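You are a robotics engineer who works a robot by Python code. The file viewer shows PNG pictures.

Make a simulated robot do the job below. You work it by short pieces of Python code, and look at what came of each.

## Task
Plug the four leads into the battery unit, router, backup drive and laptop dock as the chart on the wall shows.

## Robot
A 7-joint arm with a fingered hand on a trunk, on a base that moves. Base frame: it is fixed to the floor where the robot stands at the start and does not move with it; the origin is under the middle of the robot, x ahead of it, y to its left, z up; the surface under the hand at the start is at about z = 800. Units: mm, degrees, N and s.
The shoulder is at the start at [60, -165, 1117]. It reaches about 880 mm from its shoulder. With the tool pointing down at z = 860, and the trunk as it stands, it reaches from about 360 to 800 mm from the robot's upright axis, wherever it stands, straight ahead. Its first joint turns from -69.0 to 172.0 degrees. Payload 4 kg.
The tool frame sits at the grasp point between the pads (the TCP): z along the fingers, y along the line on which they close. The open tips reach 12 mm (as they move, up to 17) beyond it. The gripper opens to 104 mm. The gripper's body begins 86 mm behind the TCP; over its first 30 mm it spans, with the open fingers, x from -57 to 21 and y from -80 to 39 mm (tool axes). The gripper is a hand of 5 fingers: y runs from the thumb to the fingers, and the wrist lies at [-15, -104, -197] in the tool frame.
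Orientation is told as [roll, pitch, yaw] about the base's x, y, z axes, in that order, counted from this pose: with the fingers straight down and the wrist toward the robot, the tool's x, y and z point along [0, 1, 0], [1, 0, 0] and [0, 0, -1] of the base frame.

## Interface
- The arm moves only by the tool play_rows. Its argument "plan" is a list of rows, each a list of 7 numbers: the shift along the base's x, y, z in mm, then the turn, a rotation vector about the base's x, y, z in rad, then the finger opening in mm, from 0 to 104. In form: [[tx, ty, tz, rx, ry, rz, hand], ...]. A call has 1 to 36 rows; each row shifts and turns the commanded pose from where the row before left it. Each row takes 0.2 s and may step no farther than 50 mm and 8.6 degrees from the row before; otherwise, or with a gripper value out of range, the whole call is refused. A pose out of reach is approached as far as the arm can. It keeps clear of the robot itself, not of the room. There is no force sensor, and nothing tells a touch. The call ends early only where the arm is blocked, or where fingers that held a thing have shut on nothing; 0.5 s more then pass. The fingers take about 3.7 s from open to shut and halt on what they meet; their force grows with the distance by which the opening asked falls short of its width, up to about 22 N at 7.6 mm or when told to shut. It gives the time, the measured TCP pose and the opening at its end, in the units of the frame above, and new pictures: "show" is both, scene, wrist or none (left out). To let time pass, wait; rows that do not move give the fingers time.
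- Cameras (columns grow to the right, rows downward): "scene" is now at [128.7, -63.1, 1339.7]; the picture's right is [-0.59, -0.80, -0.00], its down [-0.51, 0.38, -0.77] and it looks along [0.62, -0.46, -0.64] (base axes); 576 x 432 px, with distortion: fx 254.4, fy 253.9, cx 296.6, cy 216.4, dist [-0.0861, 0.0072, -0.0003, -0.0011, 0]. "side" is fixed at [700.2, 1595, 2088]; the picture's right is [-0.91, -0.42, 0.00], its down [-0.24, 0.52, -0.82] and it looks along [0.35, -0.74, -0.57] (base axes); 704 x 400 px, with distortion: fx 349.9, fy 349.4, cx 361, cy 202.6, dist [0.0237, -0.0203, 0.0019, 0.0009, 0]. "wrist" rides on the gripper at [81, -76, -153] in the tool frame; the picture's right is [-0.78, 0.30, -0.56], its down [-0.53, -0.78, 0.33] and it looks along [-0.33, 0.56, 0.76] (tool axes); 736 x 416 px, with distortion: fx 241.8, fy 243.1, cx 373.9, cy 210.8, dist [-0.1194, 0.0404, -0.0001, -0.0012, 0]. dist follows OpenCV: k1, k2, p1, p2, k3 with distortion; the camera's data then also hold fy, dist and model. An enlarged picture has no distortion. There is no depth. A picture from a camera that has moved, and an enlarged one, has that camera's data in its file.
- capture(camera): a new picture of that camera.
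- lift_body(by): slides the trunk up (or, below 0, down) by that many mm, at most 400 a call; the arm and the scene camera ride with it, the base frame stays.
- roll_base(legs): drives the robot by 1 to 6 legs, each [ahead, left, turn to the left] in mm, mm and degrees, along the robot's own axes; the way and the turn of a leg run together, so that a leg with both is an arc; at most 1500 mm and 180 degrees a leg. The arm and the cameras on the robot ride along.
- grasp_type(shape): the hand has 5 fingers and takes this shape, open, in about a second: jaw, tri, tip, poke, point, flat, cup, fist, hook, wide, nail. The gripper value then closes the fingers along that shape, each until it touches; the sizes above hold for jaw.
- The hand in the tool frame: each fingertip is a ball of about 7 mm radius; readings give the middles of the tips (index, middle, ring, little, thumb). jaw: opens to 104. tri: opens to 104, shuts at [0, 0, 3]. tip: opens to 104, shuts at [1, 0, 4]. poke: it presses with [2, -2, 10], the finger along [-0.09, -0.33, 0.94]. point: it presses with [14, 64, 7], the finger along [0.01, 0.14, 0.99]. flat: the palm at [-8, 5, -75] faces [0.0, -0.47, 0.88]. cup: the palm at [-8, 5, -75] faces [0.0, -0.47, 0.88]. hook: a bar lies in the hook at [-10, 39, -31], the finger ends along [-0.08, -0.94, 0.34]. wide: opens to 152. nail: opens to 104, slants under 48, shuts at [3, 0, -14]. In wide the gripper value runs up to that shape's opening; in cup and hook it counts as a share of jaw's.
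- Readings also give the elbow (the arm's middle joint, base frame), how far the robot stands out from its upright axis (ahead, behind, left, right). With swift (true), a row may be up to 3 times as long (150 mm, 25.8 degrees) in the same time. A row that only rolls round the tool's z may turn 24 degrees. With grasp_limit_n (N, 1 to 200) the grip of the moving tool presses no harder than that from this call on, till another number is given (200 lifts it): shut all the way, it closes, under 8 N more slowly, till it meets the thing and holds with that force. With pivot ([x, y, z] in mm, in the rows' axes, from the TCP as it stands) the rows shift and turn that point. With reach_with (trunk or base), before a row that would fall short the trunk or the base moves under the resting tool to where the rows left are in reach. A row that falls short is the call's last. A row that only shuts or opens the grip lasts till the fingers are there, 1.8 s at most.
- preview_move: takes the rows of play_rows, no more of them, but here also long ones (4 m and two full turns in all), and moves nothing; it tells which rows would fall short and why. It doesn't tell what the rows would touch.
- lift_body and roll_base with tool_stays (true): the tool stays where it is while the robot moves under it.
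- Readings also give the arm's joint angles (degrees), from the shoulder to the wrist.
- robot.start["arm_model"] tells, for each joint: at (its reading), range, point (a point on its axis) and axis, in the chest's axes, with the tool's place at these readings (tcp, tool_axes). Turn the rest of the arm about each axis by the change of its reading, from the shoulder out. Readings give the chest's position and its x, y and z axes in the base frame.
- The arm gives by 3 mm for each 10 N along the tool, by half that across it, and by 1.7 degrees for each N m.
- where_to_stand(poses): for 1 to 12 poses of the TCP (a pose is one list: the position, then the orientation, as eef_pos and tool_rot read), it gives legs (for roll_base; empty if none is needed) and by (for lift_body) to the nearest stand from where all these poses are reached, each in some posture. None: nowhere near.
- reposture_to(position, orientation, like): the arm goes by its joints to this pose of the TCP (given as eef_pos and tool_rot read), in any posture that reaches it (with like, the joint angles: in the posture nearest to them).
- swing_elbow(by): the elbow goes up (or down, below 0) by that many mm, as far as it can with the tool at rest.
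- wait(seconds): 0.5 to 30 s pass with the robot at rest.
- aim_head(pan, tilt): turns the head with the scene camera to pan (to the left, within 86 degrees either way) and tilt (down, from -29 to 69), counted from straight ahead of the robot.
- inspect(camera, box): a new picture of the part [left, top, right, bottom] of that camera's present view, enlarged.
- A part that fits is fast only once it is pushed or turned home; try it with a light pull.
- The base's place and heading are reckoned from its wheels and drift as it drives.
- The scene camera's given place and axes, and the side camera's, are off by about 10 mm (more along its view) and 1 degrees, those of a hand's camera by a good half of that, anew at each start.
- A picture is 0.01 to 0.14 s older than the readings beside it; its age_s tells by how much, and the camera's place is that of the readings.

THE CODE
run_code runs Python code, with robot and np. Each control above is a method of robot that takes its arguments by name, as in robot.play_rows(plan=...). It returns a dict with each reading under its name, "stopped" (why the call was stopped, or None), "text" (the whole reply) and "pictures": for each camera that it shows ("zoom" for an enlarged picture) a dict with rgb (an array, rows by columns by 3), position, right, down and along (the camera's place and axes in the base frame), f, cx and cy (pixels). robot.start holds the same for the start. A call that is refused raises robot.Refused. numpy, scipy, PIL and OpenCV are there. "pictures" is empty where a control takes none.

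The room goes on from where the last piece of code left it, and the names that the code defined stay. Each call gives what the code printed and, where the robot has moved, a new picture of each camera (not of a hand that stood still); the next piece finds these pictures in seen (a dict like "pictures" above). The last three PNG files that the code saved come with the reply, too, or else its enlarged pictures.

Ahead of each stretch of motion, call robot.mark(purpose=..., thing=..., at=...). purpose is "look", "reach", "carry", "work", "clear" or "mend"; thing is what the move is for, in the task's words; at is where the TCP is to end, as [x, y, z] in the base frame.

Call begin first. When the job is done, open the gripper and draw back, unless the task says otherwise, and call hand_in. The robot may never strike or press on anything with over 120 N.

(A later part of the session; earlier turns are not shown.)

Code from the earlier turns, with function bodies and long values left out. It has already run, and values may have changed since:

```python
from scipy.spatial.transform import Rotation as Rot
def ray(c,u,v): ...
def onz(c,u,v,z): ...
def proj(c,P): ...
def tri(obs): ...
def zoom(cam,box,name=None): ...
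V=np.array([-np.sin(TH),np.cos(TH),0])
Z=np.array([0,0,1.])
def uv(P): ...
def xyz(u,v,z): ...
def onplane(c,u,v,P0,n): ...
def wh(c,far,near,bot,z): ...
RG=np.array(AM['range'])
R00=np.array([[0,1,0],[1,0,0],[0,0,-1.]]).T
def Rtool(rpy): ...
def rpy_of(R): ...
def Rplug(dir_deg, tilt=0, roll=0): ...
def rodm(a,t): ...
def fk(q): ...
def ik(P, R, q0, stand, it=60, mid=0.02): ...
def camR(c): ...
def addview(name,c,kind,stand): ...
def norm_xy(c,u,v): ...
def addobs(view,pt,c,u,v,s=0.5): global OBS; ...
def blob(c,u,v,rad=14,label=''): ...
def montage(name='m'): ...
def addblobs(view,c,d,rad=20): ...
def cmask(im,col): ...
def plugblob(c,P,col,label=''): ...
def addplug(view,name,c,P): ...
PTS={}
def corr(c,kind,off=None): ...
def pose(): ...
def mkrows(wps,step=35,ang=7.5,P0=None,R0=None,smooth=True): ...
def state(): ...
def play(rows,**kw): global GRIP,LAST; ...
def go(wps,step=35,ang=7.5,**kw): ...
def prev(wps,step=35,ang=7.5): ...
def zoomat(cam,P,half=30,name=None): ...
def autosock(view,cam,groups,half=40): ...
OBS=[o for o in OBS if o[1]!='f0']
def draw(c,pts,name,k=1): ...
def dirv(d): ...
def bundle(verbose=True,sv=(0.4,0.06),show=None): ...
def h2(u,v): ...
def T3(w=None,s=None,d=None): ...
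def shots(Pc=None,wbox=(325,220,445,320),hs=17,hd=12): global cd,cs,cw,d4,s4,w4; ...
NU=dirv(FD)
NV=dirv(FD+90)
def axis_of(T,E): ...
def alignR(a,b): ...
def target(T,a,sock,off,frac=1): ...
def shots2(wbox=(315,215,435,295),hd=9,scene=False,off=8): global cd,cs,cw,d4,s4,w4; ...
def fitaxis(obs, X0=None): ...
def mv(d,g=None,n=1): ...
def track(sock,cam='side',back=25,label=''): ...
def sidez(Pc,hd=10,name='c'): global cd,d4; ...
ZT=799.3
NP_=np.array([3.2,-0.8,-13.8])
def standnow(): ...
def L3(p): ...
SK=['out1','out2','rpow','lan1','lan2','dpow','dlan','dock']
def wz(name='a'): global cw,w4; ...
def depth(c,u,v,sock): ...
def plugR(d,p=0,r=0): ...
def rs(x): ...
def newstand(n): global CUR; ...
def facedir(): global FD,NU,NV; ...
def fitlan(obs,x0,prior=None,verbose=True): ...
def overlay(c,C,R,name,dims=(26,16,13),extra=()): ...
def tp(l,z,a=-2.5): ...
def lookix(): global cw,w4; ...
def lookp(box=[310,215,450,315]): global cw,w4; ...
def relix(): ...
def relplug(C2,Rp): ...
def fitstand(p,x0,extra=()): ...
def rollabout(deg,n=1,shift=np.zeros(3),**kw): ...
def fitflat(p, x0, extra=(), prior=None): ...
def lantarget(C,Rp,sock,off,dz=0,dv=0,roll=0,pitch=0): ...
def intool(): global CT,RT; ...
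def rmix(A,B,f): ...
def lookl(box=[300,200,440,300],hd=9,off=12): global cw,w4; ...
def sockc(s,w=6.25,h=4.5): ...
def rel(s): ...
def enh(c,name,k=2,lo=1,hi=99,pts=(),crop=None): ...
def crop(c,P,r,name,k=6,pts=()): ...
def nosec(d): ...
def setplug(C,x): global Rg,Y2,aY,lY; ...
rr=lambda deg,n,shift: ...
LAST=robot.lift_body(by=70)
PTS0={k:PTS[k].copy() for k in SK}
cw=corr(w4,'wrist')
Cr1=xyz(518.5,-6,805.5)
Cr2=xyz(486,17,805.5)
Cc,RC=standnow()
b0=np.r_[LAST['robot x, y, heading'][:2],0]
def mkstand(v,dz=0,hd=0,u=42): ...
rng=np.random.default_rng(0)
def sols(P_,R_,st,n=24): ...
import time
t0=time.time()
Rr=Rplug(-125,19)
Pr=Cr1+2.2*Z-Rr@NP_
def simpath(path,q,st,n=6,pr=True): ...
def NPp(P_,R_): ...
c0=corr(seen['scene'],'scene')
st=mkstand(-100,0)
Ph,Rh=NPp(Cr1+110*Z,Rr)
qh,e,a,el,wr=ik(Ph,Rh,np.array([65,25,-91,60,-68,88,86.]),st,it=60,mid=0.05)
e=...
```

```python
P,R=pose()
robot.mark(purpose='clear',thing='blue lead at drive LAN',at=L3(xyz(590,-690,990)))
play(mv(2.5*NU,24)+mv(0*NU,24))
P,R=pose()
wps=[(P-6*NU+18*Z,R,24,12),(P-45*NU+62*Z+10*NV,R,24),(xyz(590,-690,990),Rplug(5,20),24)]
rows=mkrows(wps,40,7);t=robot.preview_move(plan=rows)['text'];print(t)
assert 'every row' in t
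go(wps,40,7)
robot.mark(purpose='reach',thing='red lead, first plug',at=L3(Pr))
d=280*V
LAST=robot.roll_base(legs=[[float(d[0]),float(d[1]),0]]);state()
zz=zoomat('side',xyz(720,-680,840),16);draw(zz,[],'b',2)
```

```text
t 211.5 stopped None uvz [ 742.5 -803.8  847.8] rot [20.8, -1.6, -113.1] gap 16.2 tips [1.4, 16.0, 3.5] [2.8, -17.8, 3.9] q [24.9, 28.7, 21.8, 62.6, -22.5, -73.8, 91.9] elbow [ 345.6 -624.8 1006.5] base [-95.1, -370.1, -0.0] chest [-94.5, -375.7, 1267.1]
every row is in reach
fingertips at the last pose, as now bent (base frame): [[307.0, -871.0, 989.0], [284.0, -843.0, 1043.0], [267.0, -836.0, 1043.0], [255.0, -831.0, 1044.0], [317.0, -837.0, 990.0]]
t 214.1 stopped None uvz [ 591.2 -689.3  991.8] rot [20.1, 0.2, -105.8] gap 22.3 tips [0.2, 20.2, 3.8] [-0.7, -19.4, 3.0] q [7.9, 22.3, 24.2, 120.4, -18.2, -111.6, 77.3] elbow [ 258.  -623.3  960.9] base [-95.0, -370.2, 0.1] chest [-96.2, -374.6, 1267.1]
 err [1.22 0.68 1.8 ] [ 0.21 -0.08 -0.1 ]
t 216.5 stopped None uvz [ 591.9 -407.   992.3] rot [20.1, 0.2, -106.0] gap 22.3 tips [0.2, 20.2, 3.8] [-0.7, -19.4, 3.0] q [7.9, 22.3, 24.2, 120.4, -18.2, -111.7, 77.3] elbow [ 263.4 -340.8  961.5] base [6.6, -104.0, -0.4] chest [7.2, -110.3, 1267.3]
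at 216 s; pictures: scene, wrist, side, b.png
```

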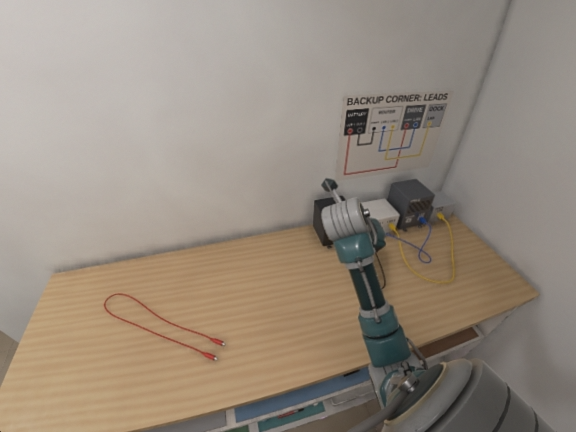

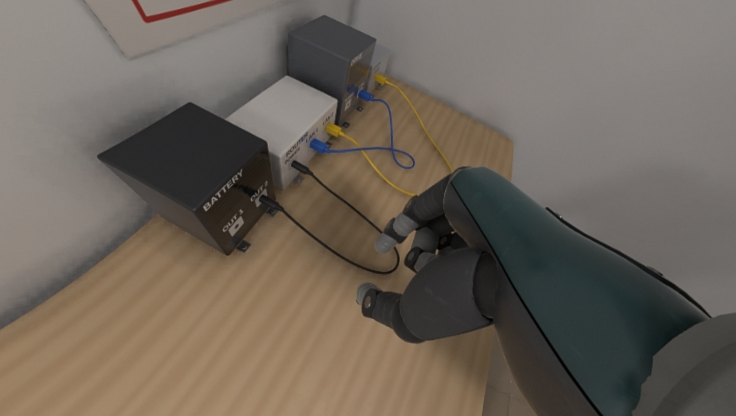

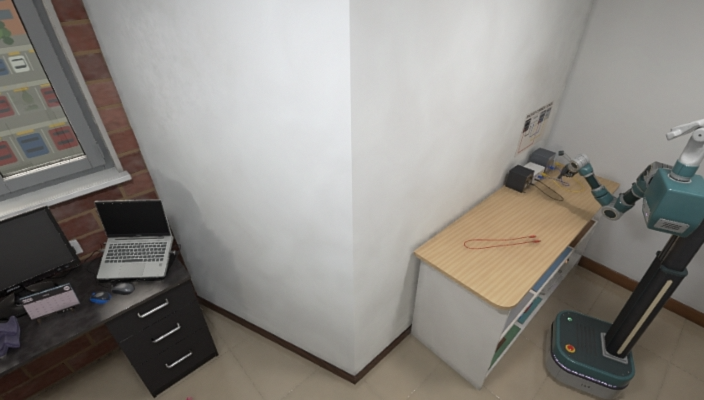

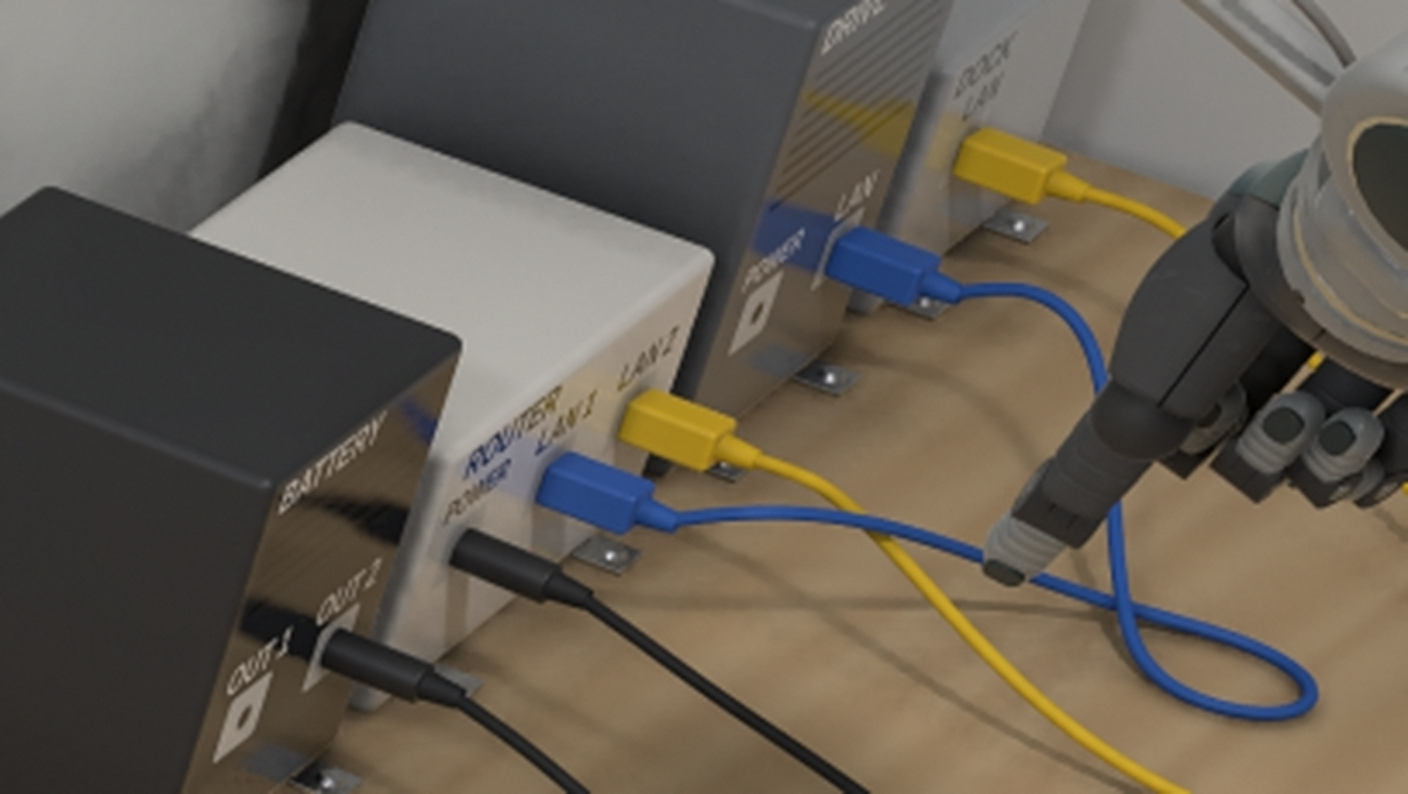

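```python
for k in SK:PTS[k]=PTS0[k].copy()
newstand(4)
addview('S4n',seen['scene'],'scene',4);addview('W4n',seen['wrist'],'wrist',4)
autosock('S4n','scene',[['dpow']],14);autosock('W4n','wrist',[['out1'],['dpow']],20);montage()
bundle(False,show=['out1','dpow']);facedir();PTS0={k:PTS[k].copy() for k in SK}
s4=zoomat('scene',(Cr1+Cr2)/2,18);cs=corr(s4,'scene');draw(s4,[Cr1,Cr2],'b',2)
```

```text
wrist [-0.84 -4.39 15.28  0.16 -0.83 -0.3 ] [0.5  0.63 0.89 0.07 0.06 0.09]
scene [10.68  4.1   6.23 -0.44  0.39  0.33] [1.09 1.31 1.2  0.09 0.09 0.08]
side [ 1.19  0.06 20.34  0.33 -0.25 -0.14] [5.15 3.93 4.71 0.11 0.14 0.14]
stands [[-0.03789580882890219, 0.8537113504387037, -0.2759212535346684], [0.8465841419626765, 1.6706206970607647, -0.1410332834737773], [1.0091555415949014, 1.7800005267602796, -0.07436773256455312], [0.6977241253912655, 2.82426030335968, 0.08767905841661745]] rms 0.62 []
dpow [ 759.5 -744.7  845.8] [1.  1.  0.9] 
out1 [ 762.8 -424.5  845.7] [0.8 1.1 0.9] 
FD -0.58
at 216 s; pictures: m.png, b.png
```

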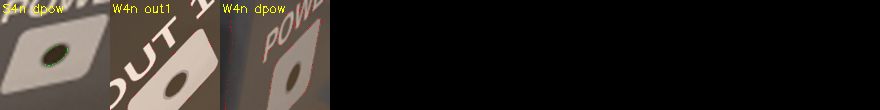

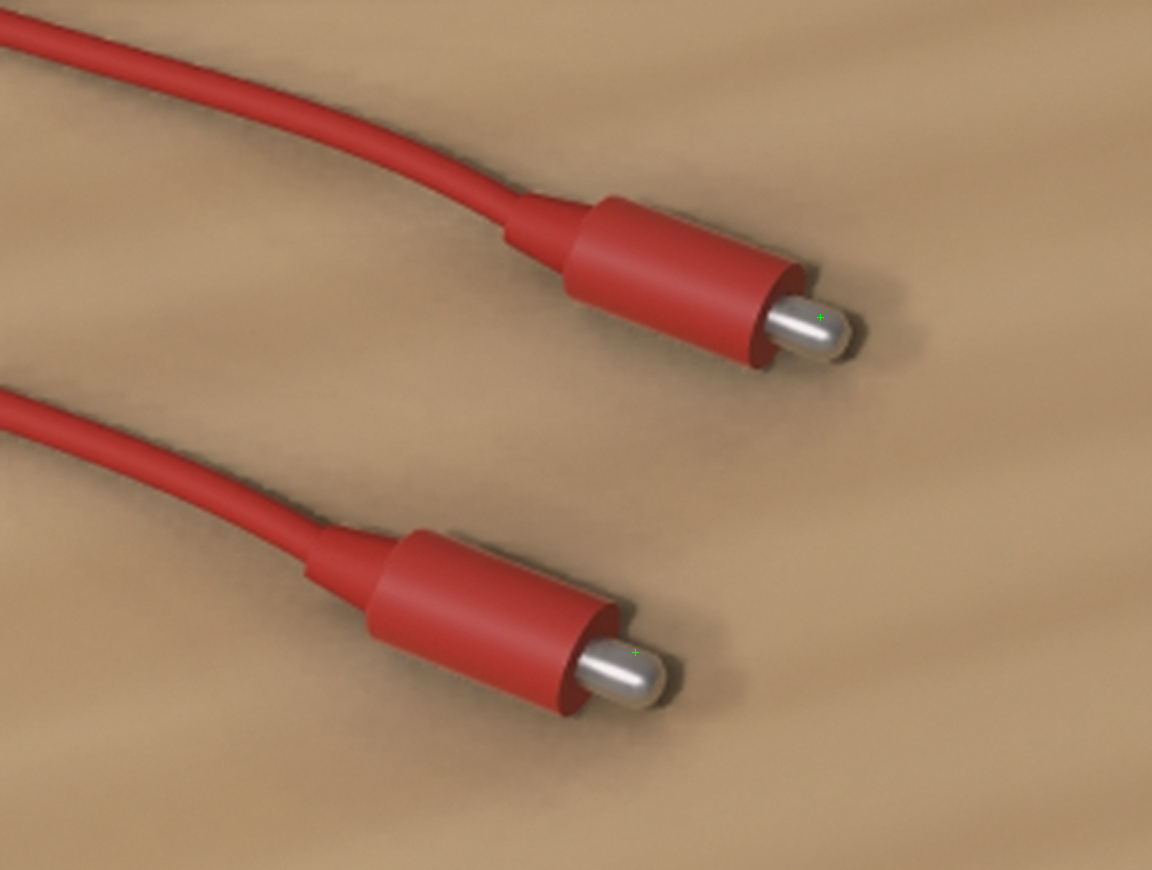

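```python
print([(o[0],o[1]) for o in OBS[-4:]])
za=zoomat('wrist',PTS['out1'],20);zb=zoomat('wrist',PTS['dpow'],20)
draw(corr(za,'wrist'),[PTS['out1']],'a',2);draw(corr(zb,'wrist'),[PTS['dpow']],'c',2)
for nm,pp in (('r1',[(842,338),(515,217)]),('r2',[(655,684),(321,550)])):
    t_,b_=[onz(cs,*h2(*q),805.5) for q in pp];d_=uv(t_-b_);print(nm,uv(t_-(t_-b_)/np.linalg.norm(t_-b_)*22),np.degrees(np.arctan2(d_[1],d_[0])).round(1),np.linalg.norm(d_).round(1))
```

```text
[('W3b', 'lan1'), ('W3b', 'dpow'), ('W3b', 'dlan'), ('S4n', 'dpow')]
r1 [518.4  -4.  805.5] -124.9 45.2
r2 [485.9  19.3 805.5] -125.3 44.7
at 216 s; pictures: a.png, c.png
```

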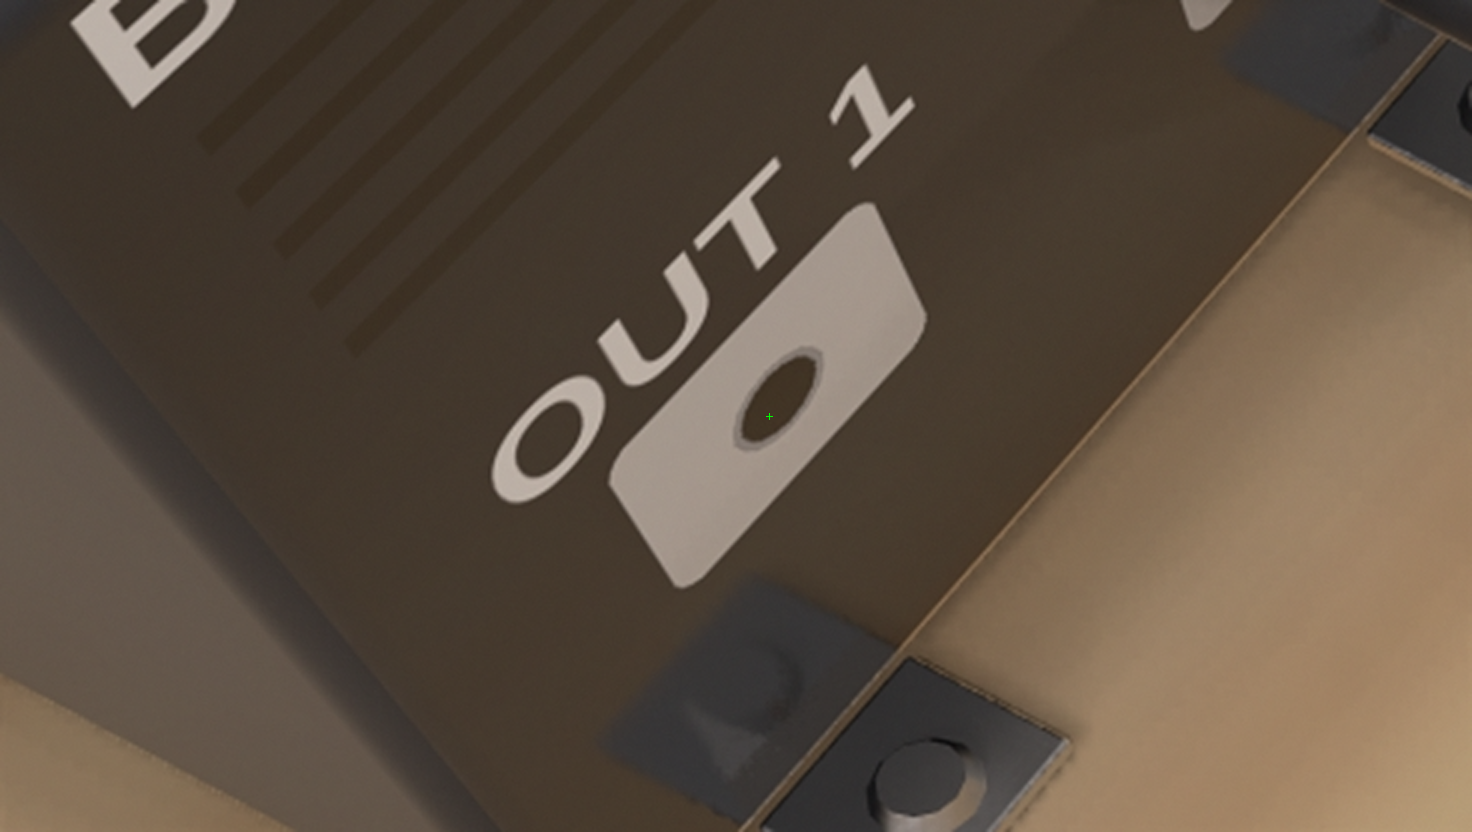

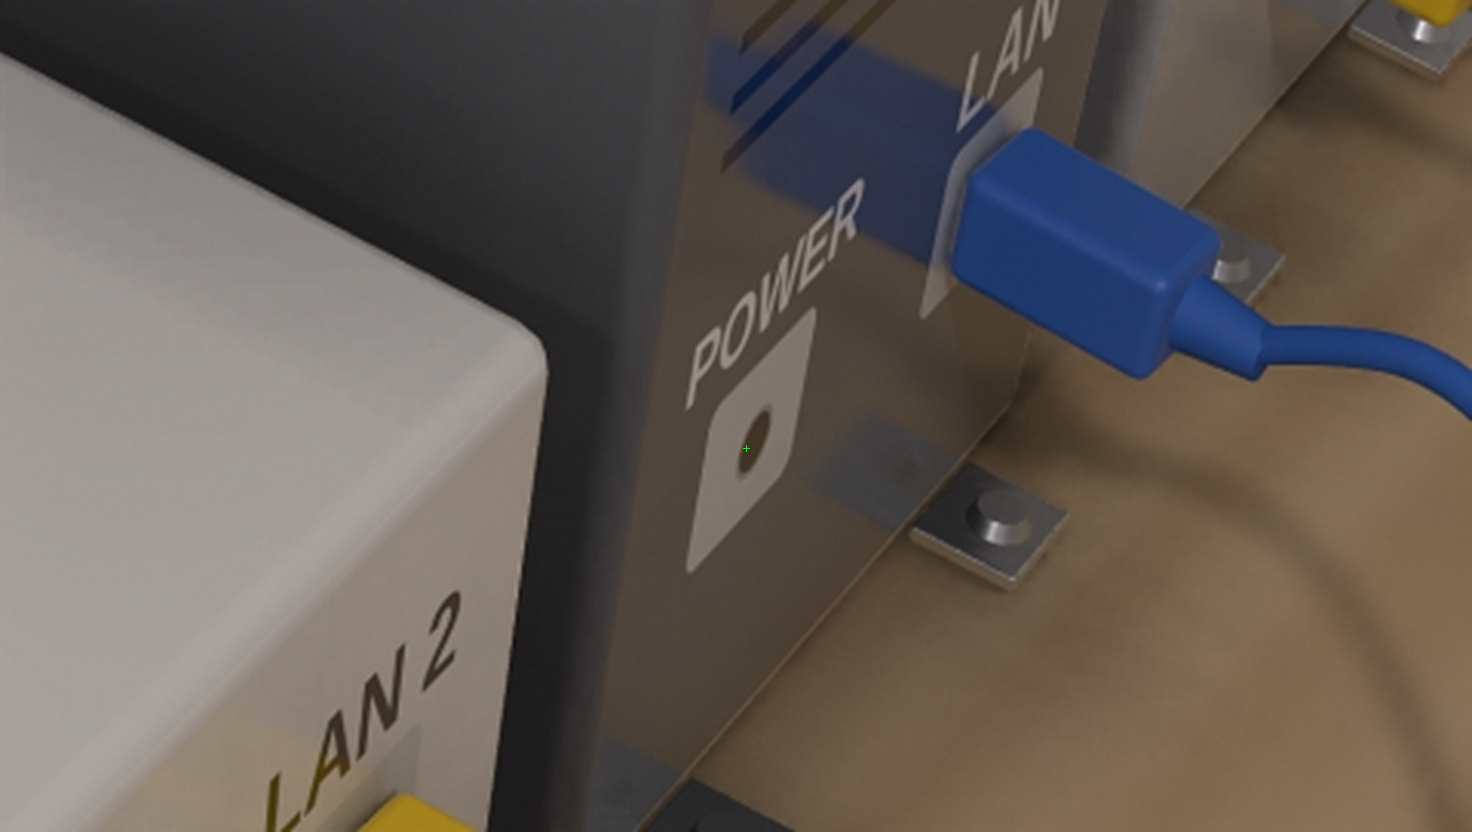

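```python
addobs('W4n','out1',za,*h2(778,398),s=1);addobs('W4n','dpow',zb,*h2(754,442),s=0.6)
bundle(False,show=['out1','dpow']);facedir();PTS0={k:PTS[k].copy() for k in SK};cs=corr(s4,'scene')
t_,b_=[onz(cs,*h2(*q),805.5) for q in [(842,338),(515,217)]];Cr1=t_-(t_-b_)/np.linalg.norm(t_-b_)*22;print(uv(Cr1))
Rr=Rplug(-125,19)
Ph,Rh=NPp(Cr1+120*Z,Rr)
qh,e,a,el,wr=ik(Ph,Rh,np.array([70,28,-92,65,-65,88,92.]),standnow(),it=60,mid=0.05);print(qh,e)
rpy=Rot.from_matrix(Rh@R00.T).as_euler('xyz',degrees=True);print(rpy)
LAST=robot.grasp_type(shape='nail');GRIP=104;state()
try:
    LAST=robot.reposture_to(position=L3(Ph),orientation=L3(rpy),like=[float(a) for a in qh]);state();print(LAST['text'][:300])
except robot.Refused as e:print('REFUSED',e)
```

```text
wrist [-0.88 -4.27 15.34  0.17 -0.83 -0.31] [0.5  0.61 0.88 0.07 0.06 0.08]
scene [10.68  4.26  6.3  -0.44  0.39  0.33] [1.07 1.29 1.19 0.09 0.08 0.08]
side [-0.63 -1.16 22.43  0.33 -0.19 -0.09] [4.35 3.76 4.3  0.11 0.12 0.12]
stands [[0.6844524894914094, 0.6003884365767557, -0.3586813057850639], [1.6215640594443181, 1.4664581283966323, -0.23008291501300412], [1.698946108361243, 1.5363664364605139, -0.16122860114881352], [1.4611950258864088, 2.6083989470040305, 0.0002578017323447767]] rms 0.62 []
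dpow [ 759.4 -745.6  845.7] [0.7 0.7 0.9] 
out1 [ 763.2 -425.5  845.6] [0.6 0.6 0.9] 
FD -0.66
[518.3  -4.  805.5]
[ 74.5  28.4 -94.3  68.3 -59.7  88.4  97.2] 0.00212719026389759
[ 19.    0.  124.3]
t 217.4 stopped None uvz [ 591.8 -407.2  992.1] rot [20.1, 0.3, -106.0] gap 97.2 tips [0.7, 57.2, 2.4] [-0.3, -59.1, 1.7] q [7.9, 22.3, 24.2, 120.4, -18.1, -111.6, 77.3] elbow [ 259.1 -337.7  958.2] base [6.8, -103.6, -0.5] chest [7.3, -110.2, 1267.3]
t 223.5 stopped None uvz [515.3  -3.8 911.7] rot [19.2, -0.1, 124.2] gap 99.2 tips [0.7, 57.2, 2.4] [0.4, -59.3, 1.5] q [73.4, 28.3, -92.2, 68.8, -61.2, 89.1, 98.6] elbow [ 485.5 -263.6 1178.1] base [6.8, -103.7, -0.4] chest [8.9, -109.1, 1269.5]
t: 223.5
eef_pos: [480.7, -185.7, 911.7]
tool_rot: [19.2, -0.1, 124.2]
finger_gap: 99.2
shape: nail
fingertips: [[0.7, 57.2, 2.4], [-9.1, -3.3, -47.5], [-25.8, -6.4, -55.9], [-35.9, -7.8, -62.1], [0.4, -59.3, 1.5]]
joint angles: [73.4, 28.3, -92.2, 68.8, -61.2, 89.1, 98.6]
elbow: [361.0, -418.2, 117
at 224 s; pictures: scene, wrist, side
```

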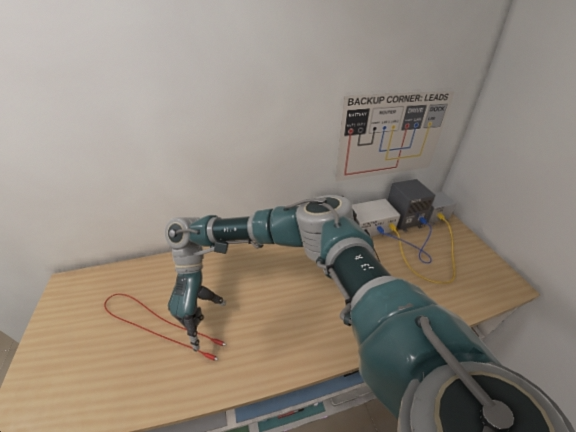

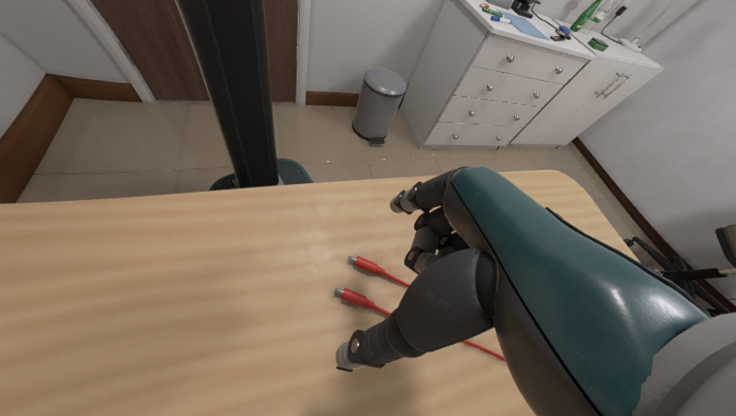

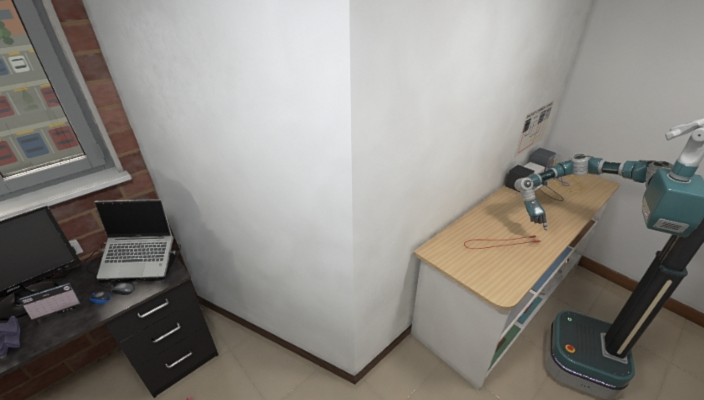

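```python
aR=dirv(-125);Pp=(Cr1-1.5*aR)*[1,1,0]+(ZT+8.3)*Z;print(ZT)
wall=[(*NPp(Pp+30*Z,Rr),22),(*NPp(Pp,Rr),22),NPp(xyz(525,-40,880),Rplug(-115,19,5)),NPp(xyz(560,-160,900),Rplug(-75,15,15)),NPp(xyz(620,-310,900),Rplug(-30,18,10)),NPp(PTS['out1']-60*NU,Rplug(0,21)),NPp(PTS['out1']-5*NU,Rplug(0,21))]
rows=mkrows(wall,40,7.5);print(len(rows),robot.preview_move(plan=rows)['text'])
rows=mkrows([(*NPp(Pp+30*Z,Rr),22)],8)
for i,r in enumerate(rows):r[6]=float(max(22,104-7.5*(i+1)))
play(rows)
C=Cr1;lookp([310,225,450,325])
```

```text
799.3
25 every row is in reach
fingertips at the last pose, as now bent (base frame): [[542.0, -724.0, 830.0], [540.0, -657.0, 872.0], [524.0, -648.0, 875.0], [512.0, -642.0, 877.0], [584.0, -613.0, 830.0]]
t 227.5 stopped None uvz [520.6  -5.  822.5] rot [18.6, 0.1, 124.6] gap 21.8 tips [1.9, 18.0, -14.3] [1.6, -18.8, -14.7] q [66.1, 22.7, -94.0, 56.2, -64.4, 85.3, 88.7] elbow [ 470.7 -236.5 1134.1] base [6.8, -103.7, -0.5] chest [9.0, -109.0, 1269.5]
at 228 s; pictures: scene, wrist, side, a.png, c.png
```

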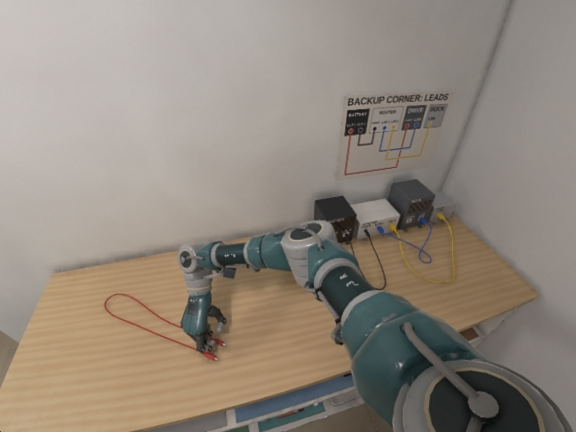

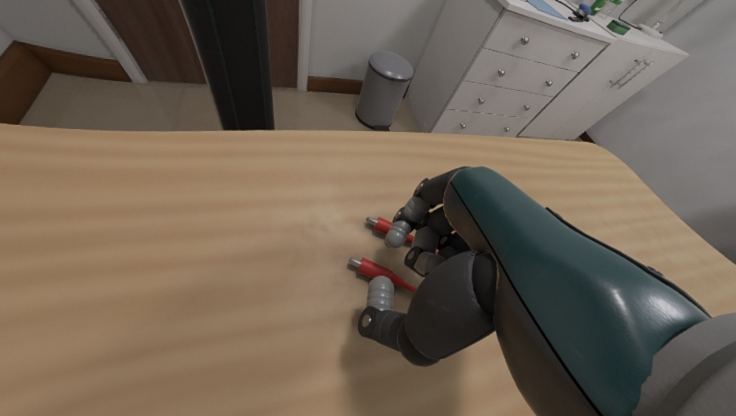

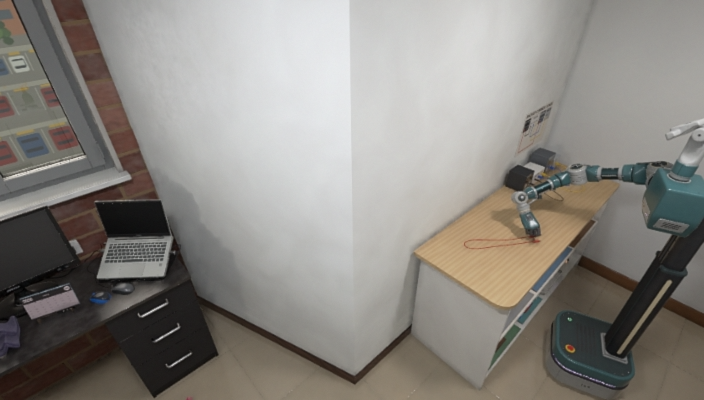

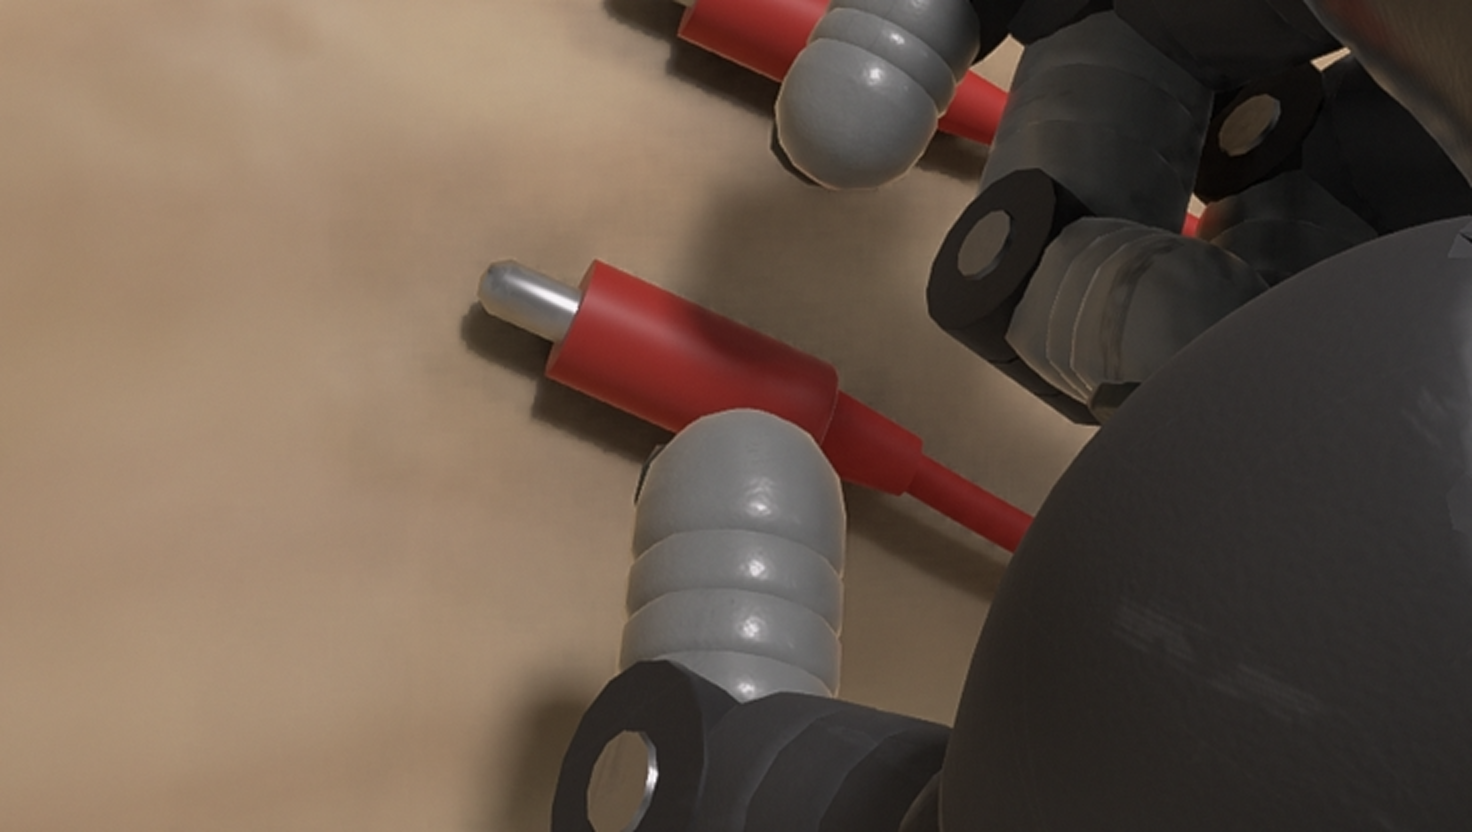

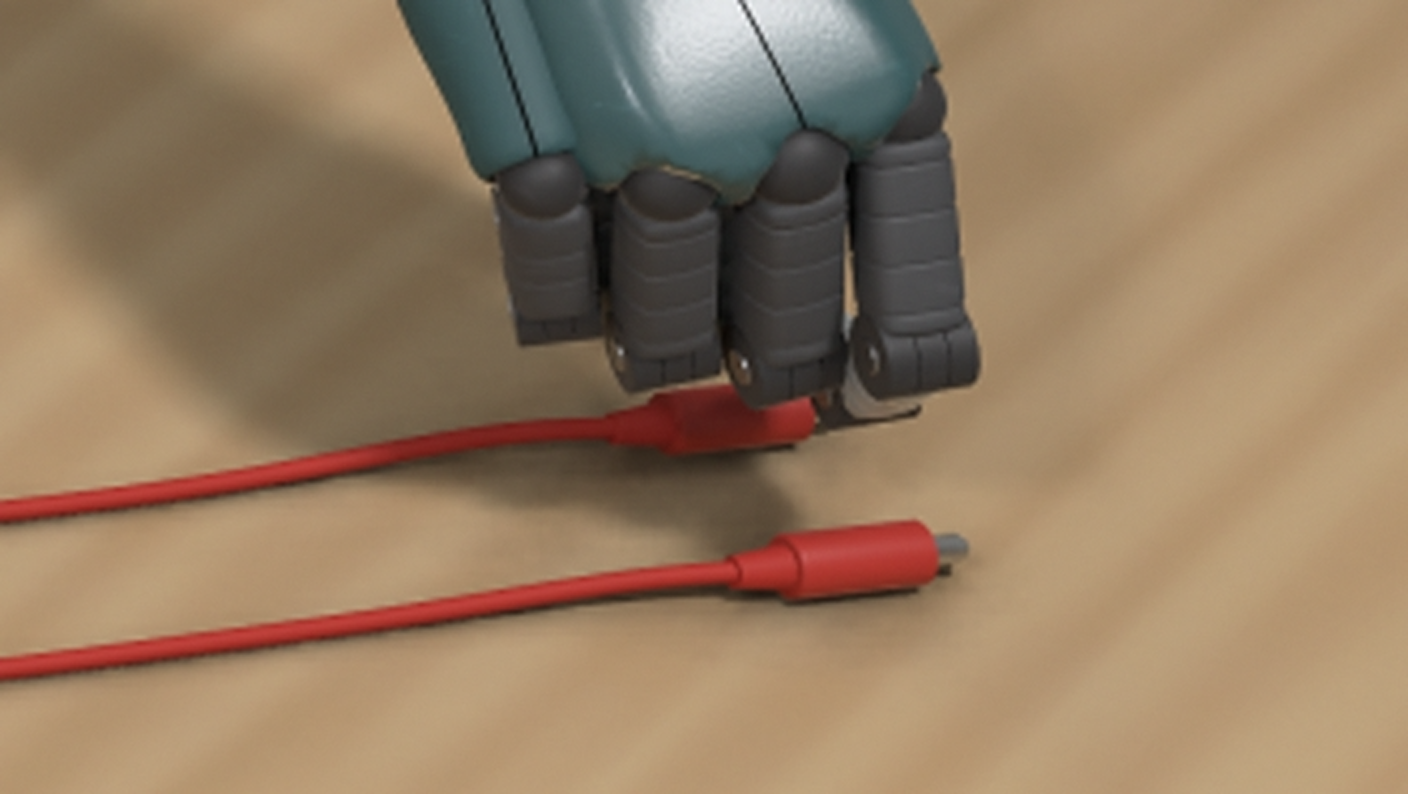

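```python
t_,b_=[onz(cw,*h2(*q),805.5) for q in [(481,279),(913,464)]];aR=(t_-b_)/np.linalg.norm(t_-b_);Cw=(t_+b_)/2+0.6*aR;d_=uv(aR);dr=np.degrees(np.arctan2(d_[1],d_[0]));print(uv(Cw),dr,np.linalg.norm(t_-b_),uv(Cr1))
Rr=Rplug(dr,19);Pp=(Cw-2.0*aR)*[1,1,0]+(ZT+8.3)*Z
if np.linalg.norm(Cw-Cr1)<4:
    go([(*NPp(Pp+10*Z,Rr),22,10),(*NPp(Pp,Rr),22,4)])
    P,R=pose();print('NP',uv(P+R@NP_))
    lookp([315,215,455,315])
```

```text
[517.5  -2.1 805.5] -124.61429844438568 46.244025741546544 [518.3  -4.  805.5]
t 229.2 stopped None uvz [517.3  -1.  801. ] rot [18.9, -0.8, 124.5] gap 22.8 tips [2.7, 17.7, -14.0] [1.6, -18.8, -14.7] q [63.9, 19.5, -94.1, 50.1, -64.3, 85.4, 85.5] elbow [ 463.5 -217.6 1123.5] base [6.7, -103.7, -0.5] chest [7.6, -110.7, 1266.9]
 err [0.09 0.21 7.49] [ 0.54  0.6  -0.19]
NP [518.9  -0.4 815.1]
at 229 s; pictures: scene, wrist, side, a.png, c.png
```

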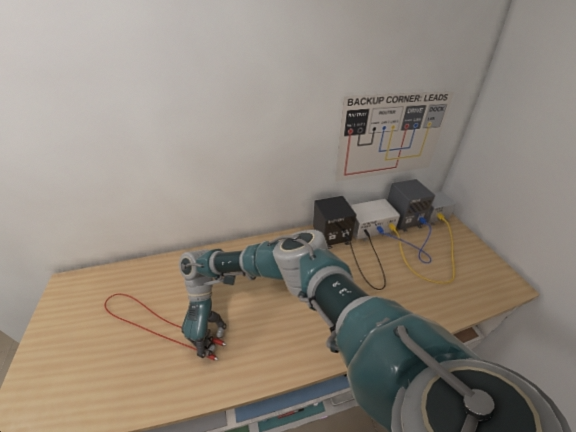

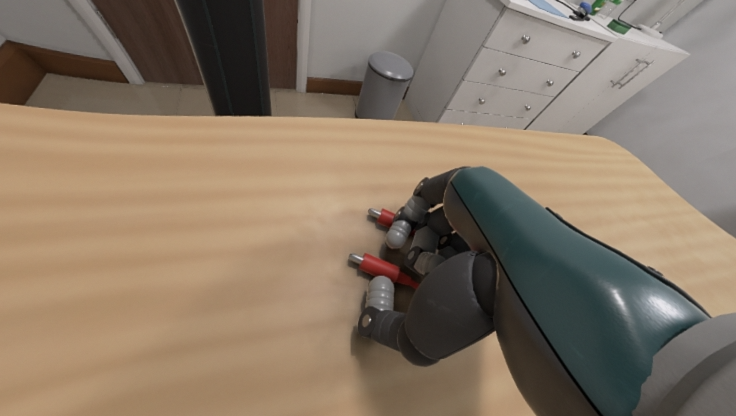

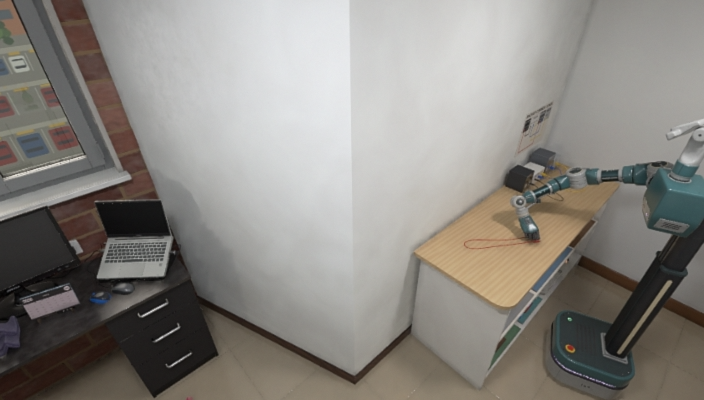

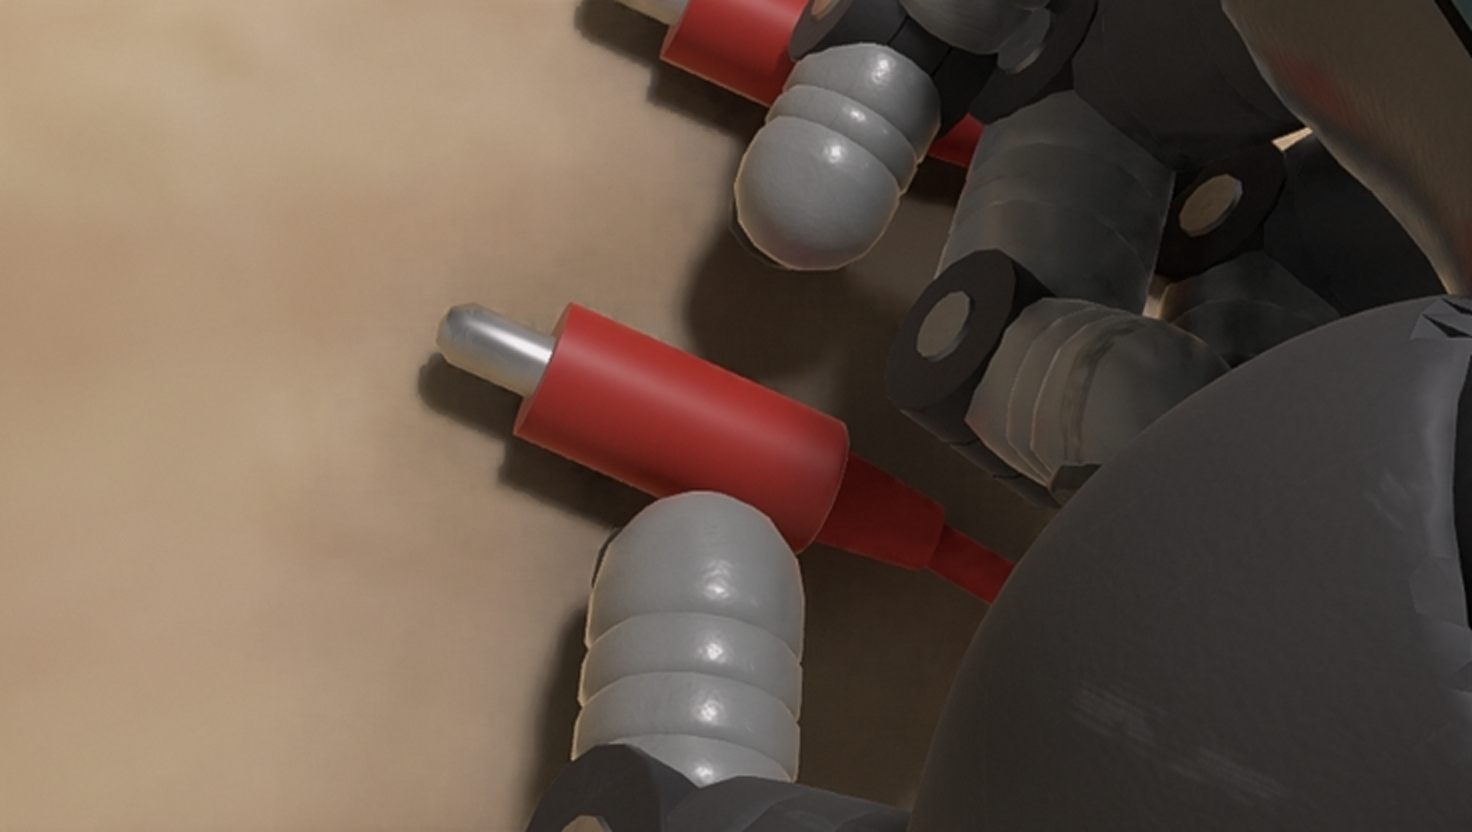

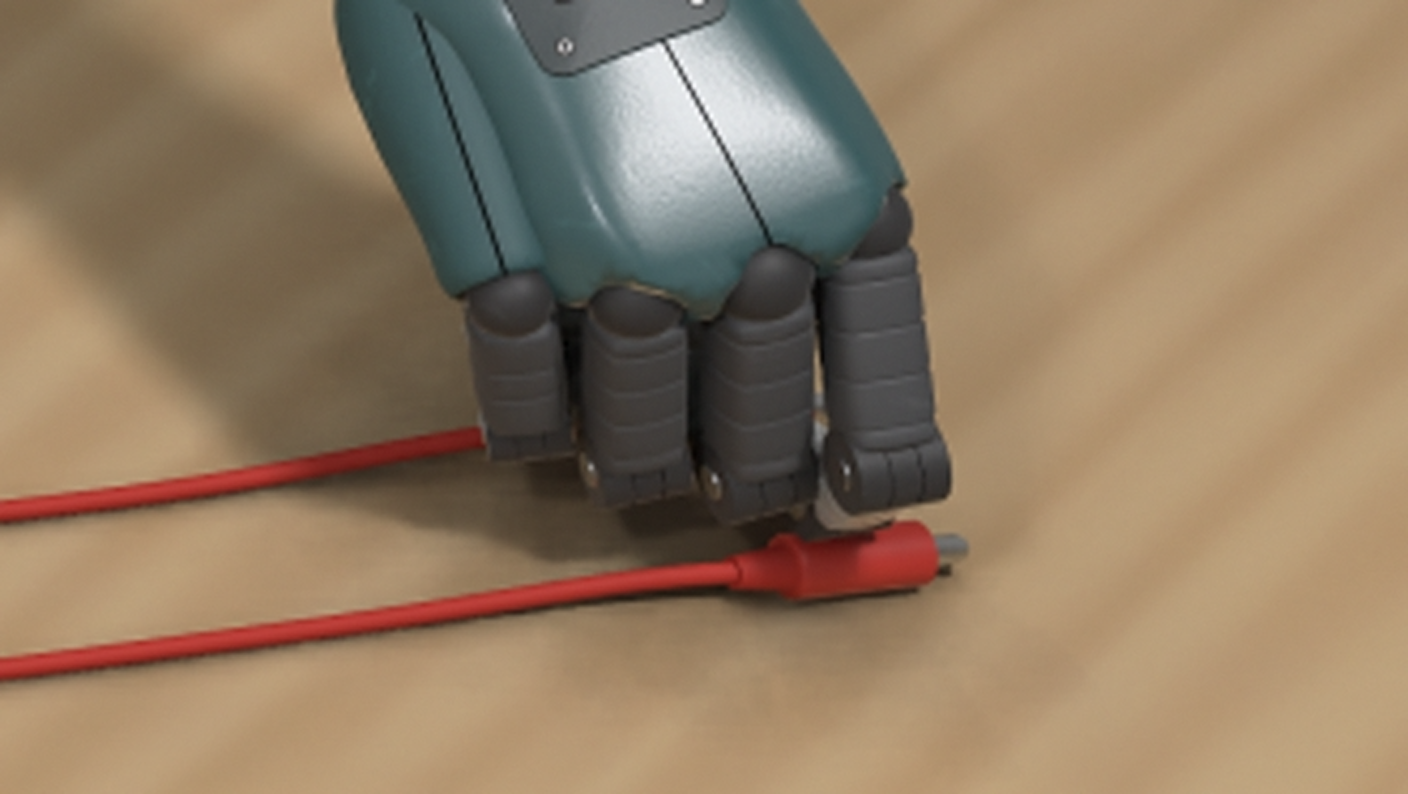

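```python
s4=zoomat('scene',(Cr1+Cr2)/2+5*Z,22);cs=corr(s4,'scene');draw(s4,[],'b',2)
z=zoom('wrist',[340,180,460,248]);draw(z,[],'a',2)
z=zoom('wrist',[320,280,440,348]);draw(z,[],'c',2)
```

```text
at 229 s; pictures: b.png, a.png, c.png
```

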